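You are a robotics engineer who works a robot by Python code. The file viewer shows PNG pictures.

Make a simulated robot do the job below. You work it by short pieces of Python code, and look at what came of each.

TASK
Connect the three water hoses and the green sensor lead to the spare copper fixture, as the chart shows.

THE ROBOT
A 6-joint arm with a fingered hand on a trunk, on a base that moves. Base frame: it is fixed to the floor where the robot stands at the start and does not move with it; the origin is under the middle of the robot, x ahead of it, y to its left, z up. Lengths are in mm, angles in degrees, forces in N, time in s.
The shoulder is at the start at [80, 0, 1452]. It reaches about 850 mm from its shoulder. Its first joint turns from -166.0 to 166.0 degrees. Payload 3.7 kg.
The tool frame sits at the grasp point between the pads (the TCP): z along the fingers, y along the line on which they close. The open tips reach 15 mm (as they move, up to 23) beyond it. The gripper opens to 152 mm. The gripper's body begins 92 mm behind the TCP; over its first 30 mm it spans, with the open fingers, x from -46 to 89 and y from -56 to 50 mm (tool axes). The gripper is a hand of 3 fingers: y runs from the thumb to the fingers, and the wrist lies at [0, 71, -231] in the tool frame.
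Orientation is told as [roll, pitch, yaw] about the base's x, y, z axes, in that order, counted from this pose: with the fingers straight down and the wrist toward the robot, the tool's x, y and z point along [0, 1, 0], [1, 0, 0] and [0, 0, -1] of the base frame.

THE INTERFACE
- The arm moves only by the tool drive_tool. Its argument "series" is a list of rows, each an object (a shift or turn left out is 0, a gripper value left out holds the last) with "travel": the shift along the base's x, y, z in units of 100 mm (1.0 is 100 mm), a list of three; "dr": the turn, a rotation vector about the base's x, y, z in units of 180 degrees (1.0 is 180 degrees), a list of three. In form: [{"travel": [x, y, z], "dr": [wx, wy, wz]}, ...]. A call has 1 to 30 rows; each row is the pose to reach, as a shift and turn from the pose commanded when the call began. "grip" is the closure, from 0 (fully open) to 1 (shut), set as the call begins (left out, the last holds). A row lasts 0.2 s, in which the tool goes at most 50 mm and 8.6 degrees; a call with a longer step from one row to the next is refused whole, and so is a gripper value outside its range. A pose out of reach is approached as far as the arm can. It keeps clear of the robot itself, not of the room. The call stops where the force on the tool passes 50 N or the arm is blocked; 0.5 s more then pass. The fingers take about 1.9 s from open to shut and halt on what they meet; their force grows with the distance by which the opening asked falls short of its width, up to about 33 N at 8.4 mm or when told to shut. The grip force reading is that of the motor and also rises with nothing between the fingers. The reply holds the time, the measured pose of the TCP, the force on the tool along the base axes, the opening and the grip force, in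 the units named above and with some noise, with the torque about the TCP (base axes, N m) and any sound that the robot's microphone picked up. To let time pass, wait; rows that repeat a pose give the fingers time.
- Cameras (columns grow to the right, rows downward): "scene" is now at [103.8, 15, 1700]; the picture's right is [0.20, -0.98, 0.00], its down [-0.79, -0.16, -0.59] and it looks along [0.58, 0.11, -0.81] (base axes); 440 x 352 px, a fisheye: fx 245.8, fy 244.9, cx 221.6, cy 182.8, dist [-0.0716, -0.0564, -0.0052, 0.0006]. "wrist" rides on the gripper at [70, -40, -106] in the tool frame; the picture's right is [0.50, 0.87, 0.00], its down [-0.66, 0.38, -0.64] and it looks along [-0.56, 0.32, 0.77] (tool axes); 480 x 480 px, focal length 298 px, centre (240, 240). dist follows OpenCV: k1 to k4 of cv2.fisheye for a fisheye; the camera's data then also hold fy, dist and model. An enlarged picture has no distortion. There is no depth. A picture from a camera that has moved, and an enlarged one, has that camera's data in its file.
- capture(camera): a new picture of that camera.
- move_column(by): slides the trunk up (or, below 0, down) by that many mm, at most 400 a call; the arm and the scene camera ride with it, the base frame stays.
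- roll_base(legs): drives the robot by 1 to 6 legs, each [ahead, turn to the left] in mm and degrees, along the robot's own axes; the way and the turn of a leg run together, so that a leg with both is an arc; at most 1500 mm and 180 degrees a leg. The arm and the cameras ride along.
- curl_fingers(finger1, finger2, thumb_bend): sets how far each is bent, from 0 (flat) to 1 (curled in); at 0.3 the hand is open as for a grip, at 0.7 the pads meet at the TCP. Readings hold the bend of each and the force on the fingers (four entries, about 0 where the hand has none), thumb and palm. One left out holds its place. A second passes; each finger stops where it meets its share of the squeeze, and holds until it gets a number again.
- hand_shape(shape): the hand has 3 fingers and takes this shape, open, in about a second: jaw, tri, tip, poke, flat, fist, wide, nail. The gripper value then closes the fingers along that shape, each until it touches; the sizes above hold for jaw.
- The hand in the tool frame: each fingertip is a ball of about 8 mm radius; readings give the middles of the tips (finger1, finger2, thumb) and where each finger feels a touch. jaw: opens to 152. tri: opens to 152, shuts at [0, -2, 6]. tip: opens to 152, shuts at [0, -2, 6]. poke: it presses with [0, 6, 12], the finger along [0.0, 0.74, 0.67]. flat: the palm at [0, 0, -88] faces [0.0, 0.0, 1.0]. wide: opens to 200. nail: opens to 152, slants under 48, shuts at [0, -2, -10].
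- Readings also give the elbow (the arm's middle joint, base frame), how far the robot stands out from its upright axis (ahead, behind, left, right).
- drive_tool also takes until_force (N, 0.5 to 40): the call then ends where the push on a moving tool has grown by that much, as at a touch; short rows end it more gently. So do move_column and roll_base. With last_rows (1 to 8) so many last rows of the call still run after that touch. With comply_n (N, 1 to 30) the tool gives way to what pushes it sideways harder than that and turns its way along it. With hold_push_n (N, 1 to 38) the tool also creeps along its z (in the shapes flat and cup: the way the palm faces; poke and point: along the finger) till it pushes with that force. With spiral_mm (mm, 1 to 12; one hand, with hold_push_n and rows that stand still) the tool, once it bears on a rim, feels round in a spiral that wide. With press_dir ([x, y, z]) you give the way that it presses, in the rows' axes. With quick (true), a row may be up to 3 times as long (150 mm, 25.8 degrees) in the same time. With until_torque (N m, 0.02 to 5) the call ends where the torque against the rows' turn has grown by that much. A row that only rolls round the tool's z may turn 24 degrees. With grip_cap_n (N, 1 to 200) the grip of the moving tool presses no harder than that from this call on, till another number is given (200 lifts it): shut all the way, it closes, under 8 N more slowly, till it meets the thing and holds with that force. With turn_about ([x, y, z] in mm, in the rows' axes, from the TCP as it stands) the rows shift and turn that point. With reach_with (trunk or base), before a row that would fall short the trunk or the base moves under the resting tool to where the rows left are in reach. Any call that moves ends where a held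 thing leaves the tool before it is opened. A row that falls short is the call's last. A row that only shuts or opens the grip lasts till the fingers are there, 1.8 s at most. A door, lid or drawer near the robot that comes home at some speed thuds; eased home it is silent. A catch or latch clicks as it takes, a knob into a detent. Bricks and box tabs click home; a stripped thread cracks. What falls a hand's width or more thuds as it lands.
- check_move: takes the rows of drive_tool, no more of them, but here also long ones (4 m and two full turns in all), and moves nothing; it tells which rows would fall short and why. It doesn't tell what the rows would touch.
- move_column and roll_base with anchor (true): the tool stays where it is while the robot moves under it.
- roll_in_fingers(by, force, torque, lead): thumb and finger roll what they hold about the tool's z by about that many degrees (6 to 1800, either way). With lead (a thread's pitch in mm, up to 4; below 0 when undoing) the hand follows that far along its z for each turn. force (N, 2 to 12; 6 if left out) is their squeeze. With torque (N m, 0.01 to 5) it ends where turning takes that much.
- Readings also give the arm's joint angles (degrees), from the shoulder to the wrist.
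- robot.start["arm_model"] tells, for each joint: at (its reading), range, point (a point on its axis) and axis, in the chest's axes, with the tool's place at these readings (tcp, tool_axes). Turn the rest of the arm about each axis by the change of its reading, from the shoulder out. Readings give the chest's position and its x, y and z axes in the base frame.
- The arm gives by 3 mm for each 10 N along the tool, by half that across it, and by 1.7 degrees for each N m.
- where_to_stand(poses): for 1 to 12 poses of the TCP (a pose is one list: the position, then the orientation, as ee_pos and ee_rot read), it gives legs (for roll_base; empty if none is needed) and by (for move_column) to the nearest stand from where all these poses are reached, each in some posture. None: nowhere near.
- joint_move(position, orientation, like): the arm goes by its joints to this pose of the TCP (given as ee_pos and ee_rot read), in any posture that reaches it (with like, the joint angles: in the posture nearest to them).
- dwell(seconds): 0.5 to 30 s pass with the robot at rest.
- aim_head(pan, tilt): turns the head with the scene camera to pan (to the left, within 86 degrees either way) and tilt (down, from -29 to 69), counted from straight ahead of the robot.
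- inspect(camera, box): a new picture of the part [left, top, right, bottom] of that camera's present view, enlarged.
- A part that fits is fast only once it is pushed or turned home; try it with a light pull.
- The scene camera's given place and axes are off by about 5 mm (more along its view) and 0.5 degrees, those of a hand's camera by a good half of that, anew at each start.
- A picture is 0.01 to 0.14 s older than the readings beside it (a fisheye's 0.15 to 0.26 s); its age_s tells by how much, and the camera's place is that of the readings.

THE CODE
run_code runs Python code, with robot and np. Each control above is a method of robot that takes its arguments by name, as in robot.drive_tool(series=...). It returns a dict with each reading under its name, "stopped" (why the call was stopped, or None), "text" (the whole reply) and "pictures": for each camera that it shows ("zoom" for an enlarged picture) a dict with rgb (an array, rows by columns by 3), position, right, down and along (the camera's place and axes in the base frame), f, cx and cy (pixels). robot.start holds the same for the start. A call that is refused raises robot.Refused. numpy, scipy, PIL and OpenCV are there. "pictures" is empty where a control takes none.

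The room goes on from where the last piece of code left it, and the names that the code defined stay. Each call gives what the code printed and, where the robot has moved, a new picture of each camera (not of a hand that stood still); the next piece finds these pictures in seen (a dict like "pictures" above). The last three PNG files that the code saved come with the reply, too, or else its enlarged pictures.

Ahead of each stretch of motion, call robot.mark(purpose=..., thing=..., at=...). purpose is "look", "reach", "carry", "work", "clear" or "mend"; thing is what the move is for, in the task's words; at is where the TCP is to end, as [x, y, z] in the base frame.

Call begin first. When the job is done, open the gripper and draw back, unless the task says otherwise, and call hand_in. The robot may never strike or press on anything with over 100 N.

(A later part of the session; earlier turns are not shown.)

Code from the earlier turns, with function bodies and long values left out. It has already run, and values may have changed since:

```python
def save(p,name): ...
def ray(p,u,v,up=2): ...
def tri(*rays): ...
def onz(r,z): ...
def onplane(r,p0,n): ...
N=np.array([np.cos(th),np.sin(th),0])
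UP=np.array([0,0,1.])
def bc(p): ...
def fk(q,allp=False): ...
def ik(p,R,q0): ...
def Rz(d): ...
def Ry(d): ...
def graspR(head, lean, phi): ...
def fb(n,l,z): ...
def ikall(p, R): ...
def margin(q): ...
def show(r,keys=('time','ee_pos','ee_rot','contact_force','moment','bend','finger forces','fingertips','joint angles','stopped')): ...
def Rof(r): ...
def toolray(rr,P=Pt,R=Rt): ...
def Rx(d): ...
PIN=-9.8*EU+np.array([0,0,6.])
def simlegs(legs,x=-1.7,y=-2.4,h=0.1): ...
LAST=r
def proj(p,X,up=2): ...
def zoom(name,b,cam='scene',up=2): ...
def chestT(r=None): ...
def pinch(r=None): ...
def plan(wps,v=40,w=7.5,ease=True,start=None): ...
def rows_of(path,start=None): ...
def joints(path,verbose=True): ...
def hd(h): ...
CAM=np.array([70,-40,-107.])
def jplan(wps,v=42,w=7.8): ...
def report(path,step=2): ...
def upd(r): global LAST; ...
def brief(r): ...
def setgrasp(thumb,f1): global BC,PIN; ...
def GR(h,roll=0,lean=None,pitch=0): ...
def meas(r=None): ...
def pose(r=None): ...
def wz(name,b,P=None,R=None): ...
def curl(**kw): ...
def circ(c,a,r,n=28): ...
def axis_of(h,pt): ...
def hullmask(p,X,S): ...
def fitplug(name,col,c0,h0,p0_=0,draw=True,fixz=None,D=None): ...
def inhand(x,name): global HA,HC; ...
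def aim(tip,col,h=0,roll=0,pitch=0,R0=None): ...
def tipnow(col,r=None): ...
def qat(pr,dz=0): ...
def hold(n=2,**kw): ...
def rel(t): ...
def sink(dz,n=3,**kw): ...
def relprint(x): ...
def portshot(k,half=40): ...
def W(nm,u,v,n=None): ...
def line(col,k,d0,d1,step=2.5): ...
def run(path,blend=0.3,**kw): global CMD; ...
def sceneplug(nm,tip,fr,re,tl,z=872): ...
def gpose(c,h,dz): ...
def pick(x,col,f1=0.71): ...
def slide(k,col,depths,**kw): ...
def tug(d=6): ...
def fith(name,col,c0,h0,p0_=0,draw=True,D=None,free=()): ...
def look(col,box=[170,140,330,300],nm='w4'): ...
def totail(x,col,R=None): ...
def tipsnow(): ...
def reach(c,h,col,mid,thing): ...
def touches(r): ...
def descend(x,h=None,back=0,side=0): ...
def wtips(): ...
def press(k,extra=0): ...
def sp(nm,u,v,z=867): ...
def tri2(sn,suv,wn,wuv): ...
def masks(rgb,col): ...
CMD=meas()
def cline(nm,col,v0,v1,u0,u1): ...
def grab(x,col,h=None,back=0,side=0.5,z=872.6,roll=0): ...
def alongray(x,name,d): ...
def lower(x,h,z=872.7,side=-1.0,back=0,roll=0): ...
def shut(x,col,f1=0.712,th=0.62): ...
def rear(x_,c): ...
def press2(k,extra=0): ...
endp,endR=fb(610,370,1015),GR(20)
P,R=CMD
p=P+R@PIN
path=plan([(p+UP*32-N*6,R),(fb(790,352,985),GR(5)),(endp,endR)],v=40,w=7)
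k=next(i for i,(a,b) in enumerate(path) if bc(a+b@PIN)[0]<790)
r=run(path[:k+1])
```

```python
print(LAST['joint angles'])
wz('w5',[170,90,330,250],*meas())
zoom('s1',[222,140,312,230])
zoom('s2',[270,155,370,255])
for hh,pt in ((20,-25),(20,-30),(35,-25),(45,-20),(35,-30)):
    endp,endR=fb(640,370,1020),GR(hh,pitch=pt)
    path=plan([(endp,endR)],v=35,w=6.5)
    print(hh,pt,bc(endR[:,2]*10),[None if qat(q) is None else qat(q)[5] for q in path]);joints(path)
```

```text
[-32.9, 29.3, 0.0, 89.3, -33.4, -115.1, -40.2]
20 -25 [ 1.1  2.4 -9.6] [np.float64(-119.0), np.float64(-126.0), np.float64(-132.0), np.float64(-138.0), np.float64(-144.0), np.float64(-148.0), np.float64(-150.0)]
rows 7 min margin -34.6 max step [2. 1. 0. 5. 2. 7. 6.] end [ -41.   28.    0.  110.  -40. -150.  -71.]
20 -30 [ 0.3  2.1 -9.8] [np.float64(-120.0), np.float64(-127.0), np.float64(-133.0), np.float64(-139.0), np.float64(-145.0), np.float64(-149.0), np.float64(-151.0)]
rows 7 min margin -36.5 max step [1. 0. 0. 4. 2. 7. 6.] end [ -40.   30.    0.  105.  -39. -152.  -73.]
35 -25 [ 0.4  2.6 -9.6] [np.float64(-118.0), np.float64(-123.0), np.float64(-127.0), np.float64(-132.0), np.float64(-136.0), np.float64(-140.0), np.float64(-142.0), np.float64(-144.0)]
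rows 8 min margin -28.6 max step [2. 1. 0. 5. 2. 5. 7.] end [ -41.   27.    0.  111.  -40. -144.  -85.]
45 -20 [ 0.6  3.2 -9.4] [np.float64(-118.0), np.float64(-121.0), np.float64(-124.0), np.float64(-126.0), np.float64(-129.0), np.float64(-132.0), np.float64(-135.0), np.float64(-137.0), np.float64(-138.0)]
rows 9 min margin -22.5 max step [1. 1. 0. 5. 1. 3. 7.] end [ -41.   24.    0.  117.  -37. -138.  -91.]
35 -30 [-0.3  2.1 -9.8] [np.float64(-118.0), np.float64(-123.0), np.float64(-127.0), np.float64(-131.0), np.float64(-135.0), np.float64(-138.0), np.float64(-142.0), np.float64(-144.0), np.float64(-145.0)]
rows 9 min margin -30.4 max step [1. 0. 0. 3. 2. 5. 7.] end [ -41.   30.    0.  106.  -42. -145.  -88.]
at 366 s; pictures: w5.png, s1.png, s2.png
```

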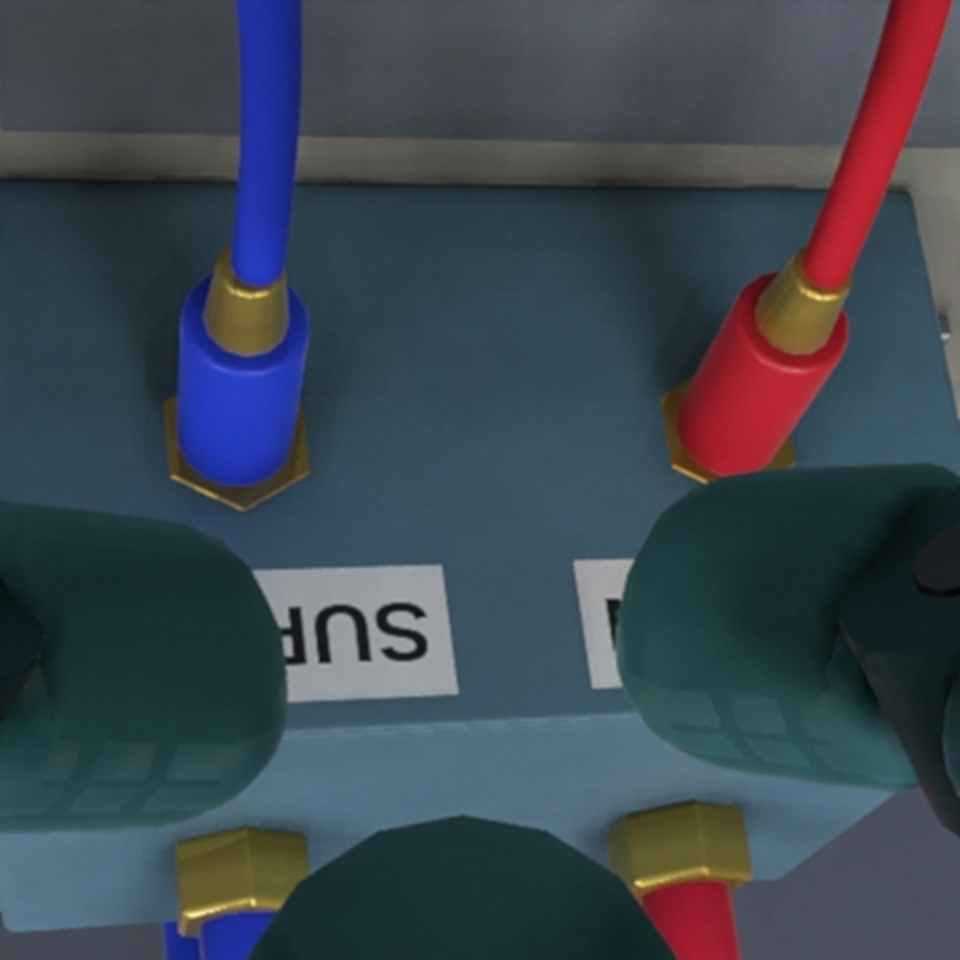

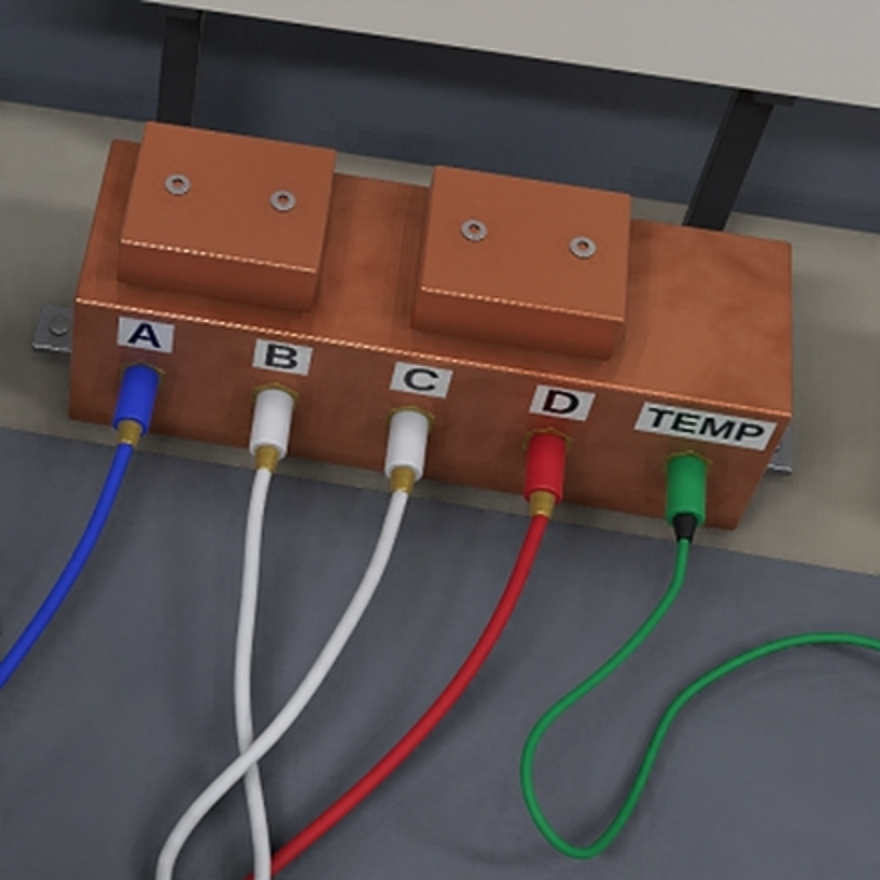

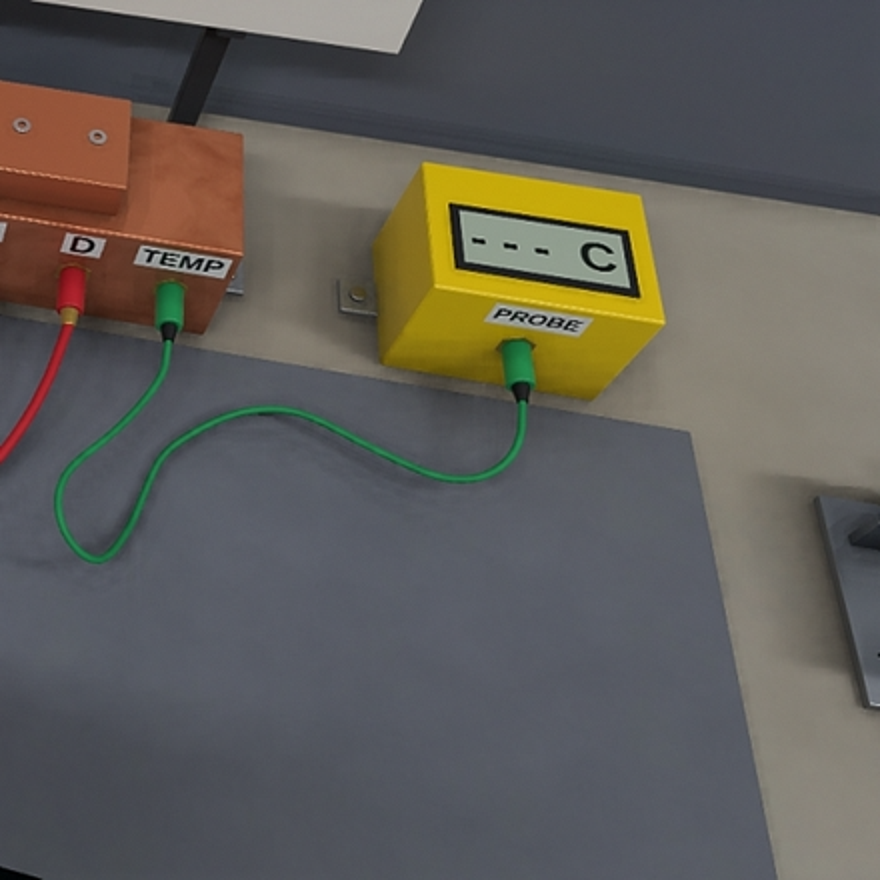

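```python
zoom('s1',[212,45,348,181])
for e,hh,pt in (((680,360,1010),15,22),((680,360,1010),15,28),((660,370,1020),25,28),((700,360,1020),10,28)):
    endp,endR=fb(*e),GR(hh,pitch=pt)
    path=plan([(endp,endR)],v=35,w=6.5)
    print(e,hh,pt,bc(endR[:,2]*10),[None if qat(q) is None else float(qat(q)[5]) for q in path],bc(endp-endR@PIN+endR@CAM));joints(path)
    print(robot.check_move(series=rows_of(path))['text'][:200])
```

```text
(680, 360, 1010) 15 22 [ 7.5  4.  -5.2] [-116.0, -116.0, -114.0, -112.0, -110.0, -109.0] [ 559.4  306.1 1007.2]
rows 6 min margin -0.3 max step [ 5.  7.  0. 11.  2.  2.  2.] end [ -51.    0.    0.  129.  -44. -107.  -35.]
every row is in reach
fingertips at the last pose, as now bent (base frame): [[591.0, 496.0, 1007.0], [564.0, 449.0, 1026.0], [611.0, 461.0, 1008.0]]
(680, 360, 1010) 15 28 [ 8.   4.1 -4.3] [-116.0, -114.0, -112.0, -109.0, -106.0, -103.0, -102.0] [560.4 306.4 993.6]
rows 7 min margin 0.1 max step [ 4.  6.  0. 10.  3.  4.  3.] end [ -54.   -4.    0.  128.  -47. -100.  -28.]
every row is in reach
fingertips at the last pose, as now bent (base frame): [[592.0, 496.0, 1007.0], [563.0, 448.0, 1021.0], [612.0, 461.0, 1008.0]]
(660, 370, 1020) 25 28 [ 7.2  5.4 -4.3] [-116.0, -115.0, -113.0, -110.0, -106.0, -102.0, -99.0, -98.0] [ 551.5  296.4 1003.6]
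rows 8 min margin 0.1 max step [4. 6. 0. 9. 1. 4. 2.] end [-52.  -7.   0. 134. -41. -96. -37.]
every row is in reach
fingertips at the last pose, as now bent (base frame): [[567.0, 500.0, 1017.0], [547.0, 447.0, 1031.0], [593.0, 469.0, 1018.0]]
(700, 360, 1020) 10 28 [ 8.4  3.4 -4.3] [-116.0, -115.0, -113.0, -111.0, -109.0, -107.0, -106.0] [ 576.1  317.  1003.6]
rows 7 min margin -0.1 max step [4. 5. 0. 9. 3. 3. 3.] end [ -53.    1.    0.  125.  -49. -104.  -27.]
every row is in reach
fingertips at the last pose, as now bent (base frame): [[613.0, 501.0, 1017.0], [580.0, 455.0, 1031.0], [630.0, 464.0, 1018.0]]
at 366 s; pictures: scene, wrist, s1.png
```

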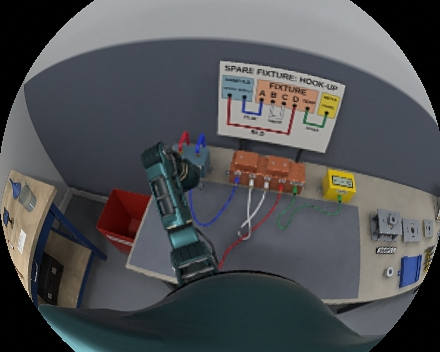

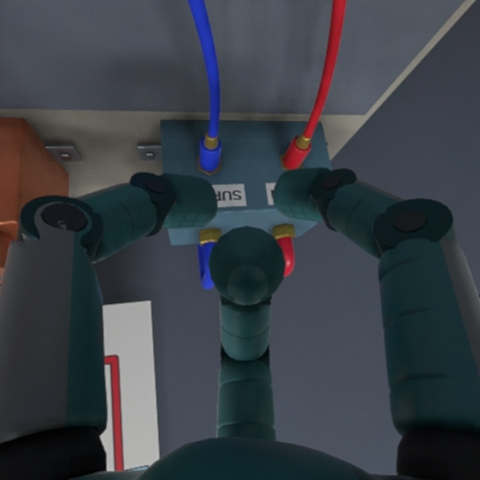

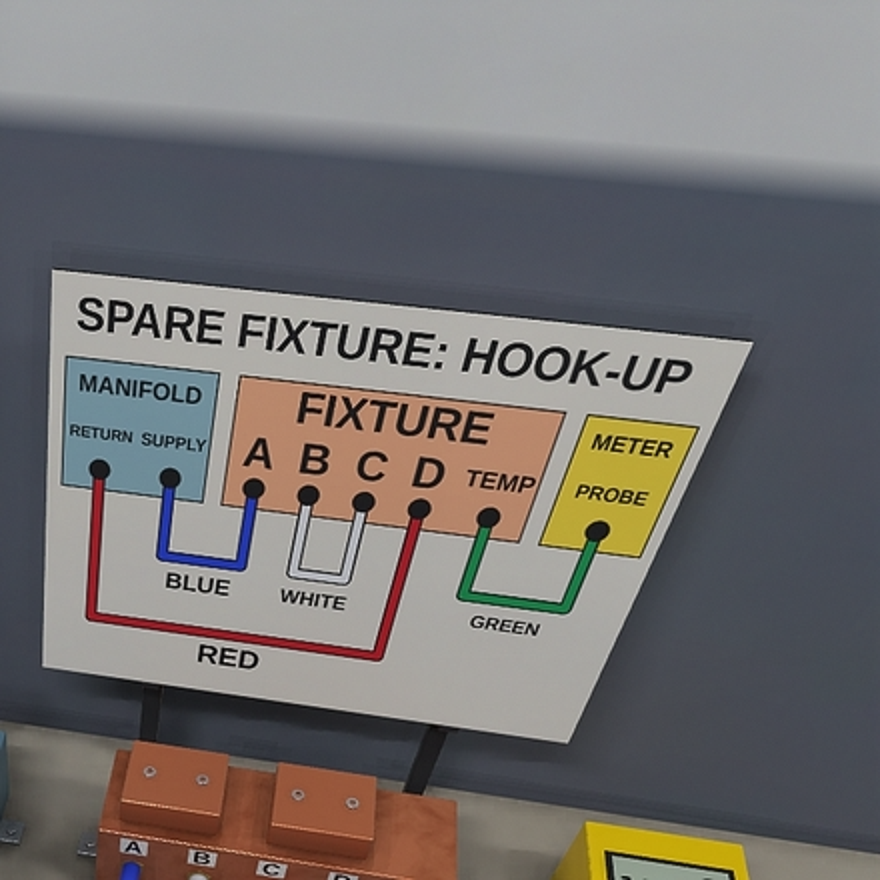

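```python
P,R=meas()
ot=[bc(P+R@np.array(t)) for t in ([73,42,6],[-73,42,6],[0,-84,6])];print(ot)
assert min(t[2] for t in ot)>915 and max(t[0] for t in ot)<900
endp,endR=fb(680,360,1015),GR(15,pitch=28)
path=plan([(endp,endR)],v=28,w=5)
robot.mark(purpose='clear',thing='hoses, manifold and fixture',at=[float(v) for v in path[-1][0]])
r=run(path,grip=0.0)
print(r['gripper_width'],r['shape'])
zoom('s1',[160,120,370,330])
zoom('s2',[160,125,230,195])
```

```text
[array([777.7, 418.2, 960.1]), array([ 892.4,  355.8, 1025.5]), array([802.5, 275.7, 943.6])]
t 368.3 pinch [ 681.   361.4 1014.8] F(nlz) [ 0.9 -0.5  0.8] M [-0.02, 0.02, 0.02] ff [0.0, 0.0, 0.0, 0.0, 0.0, 0.1] bend [0.3, 0.3, 0.3] tips [[72.5, 41.9, 6.4], [-72.9, 42.0, 5.9], [-0.3, -84.1, 5.9]] stop None
   > joints allow a turn about the tool's z of: [210.0, -130.0]
   off cmd [ 1.   1.4 -0.2] [-0.1 -0.1 -0.1]
152.1 jaw
at 368 s; pictures: scene, wrist, s1.png, s2.png
```

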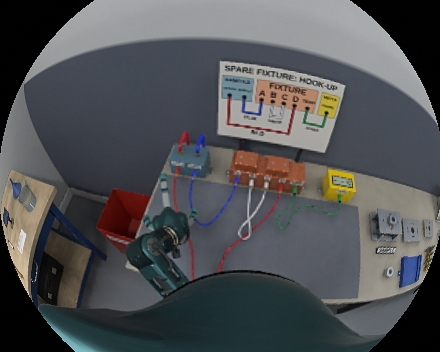

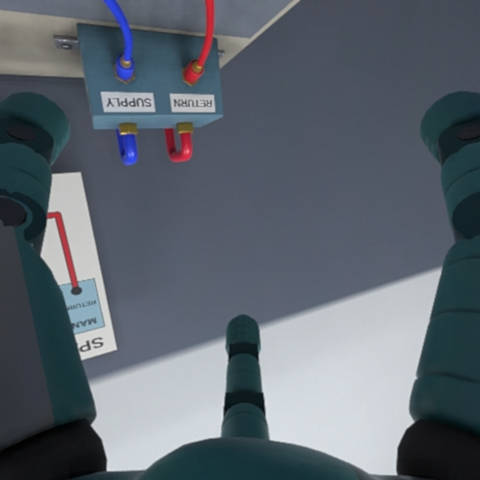

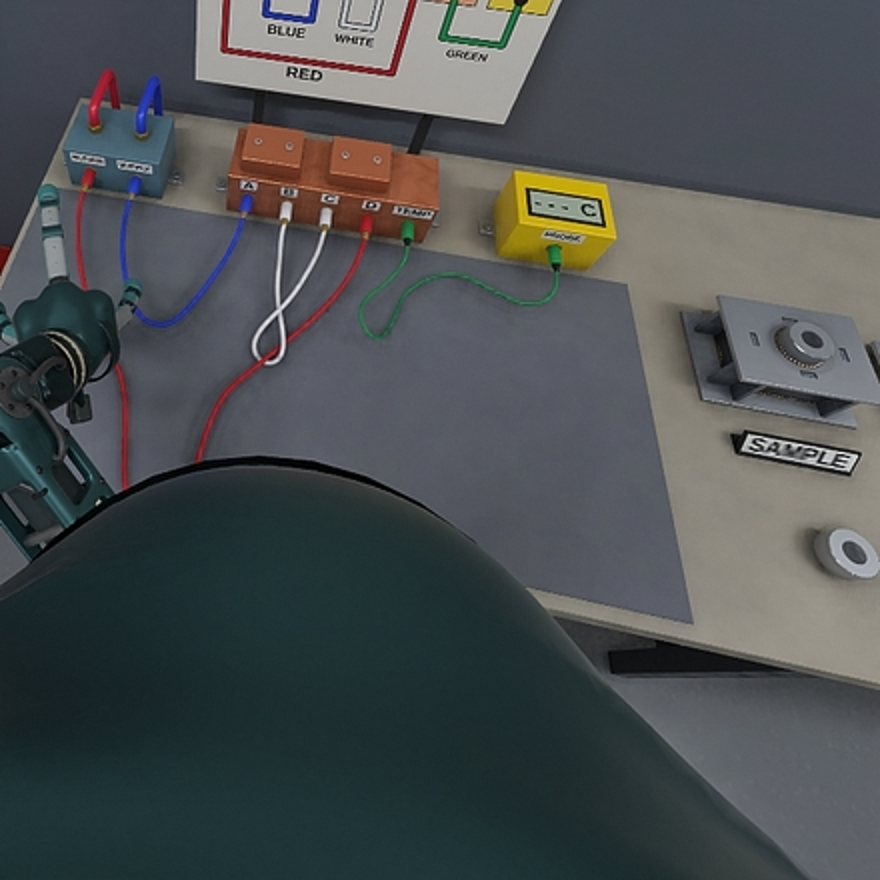

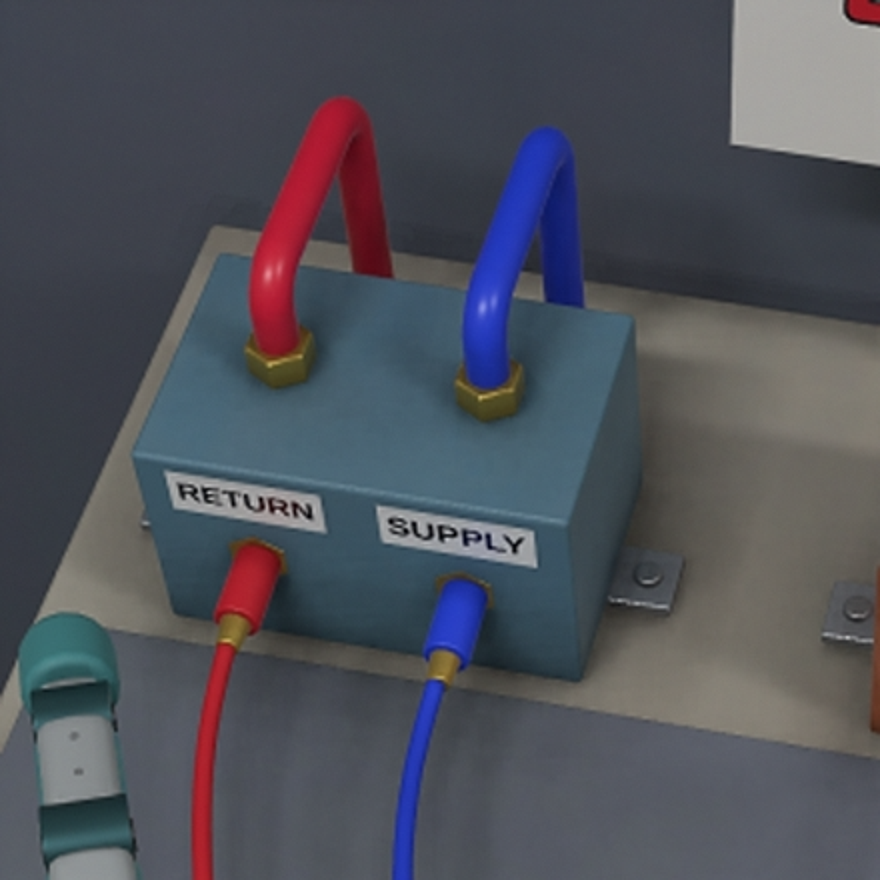

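Request:
hand_in()

```text
Handed in.
```

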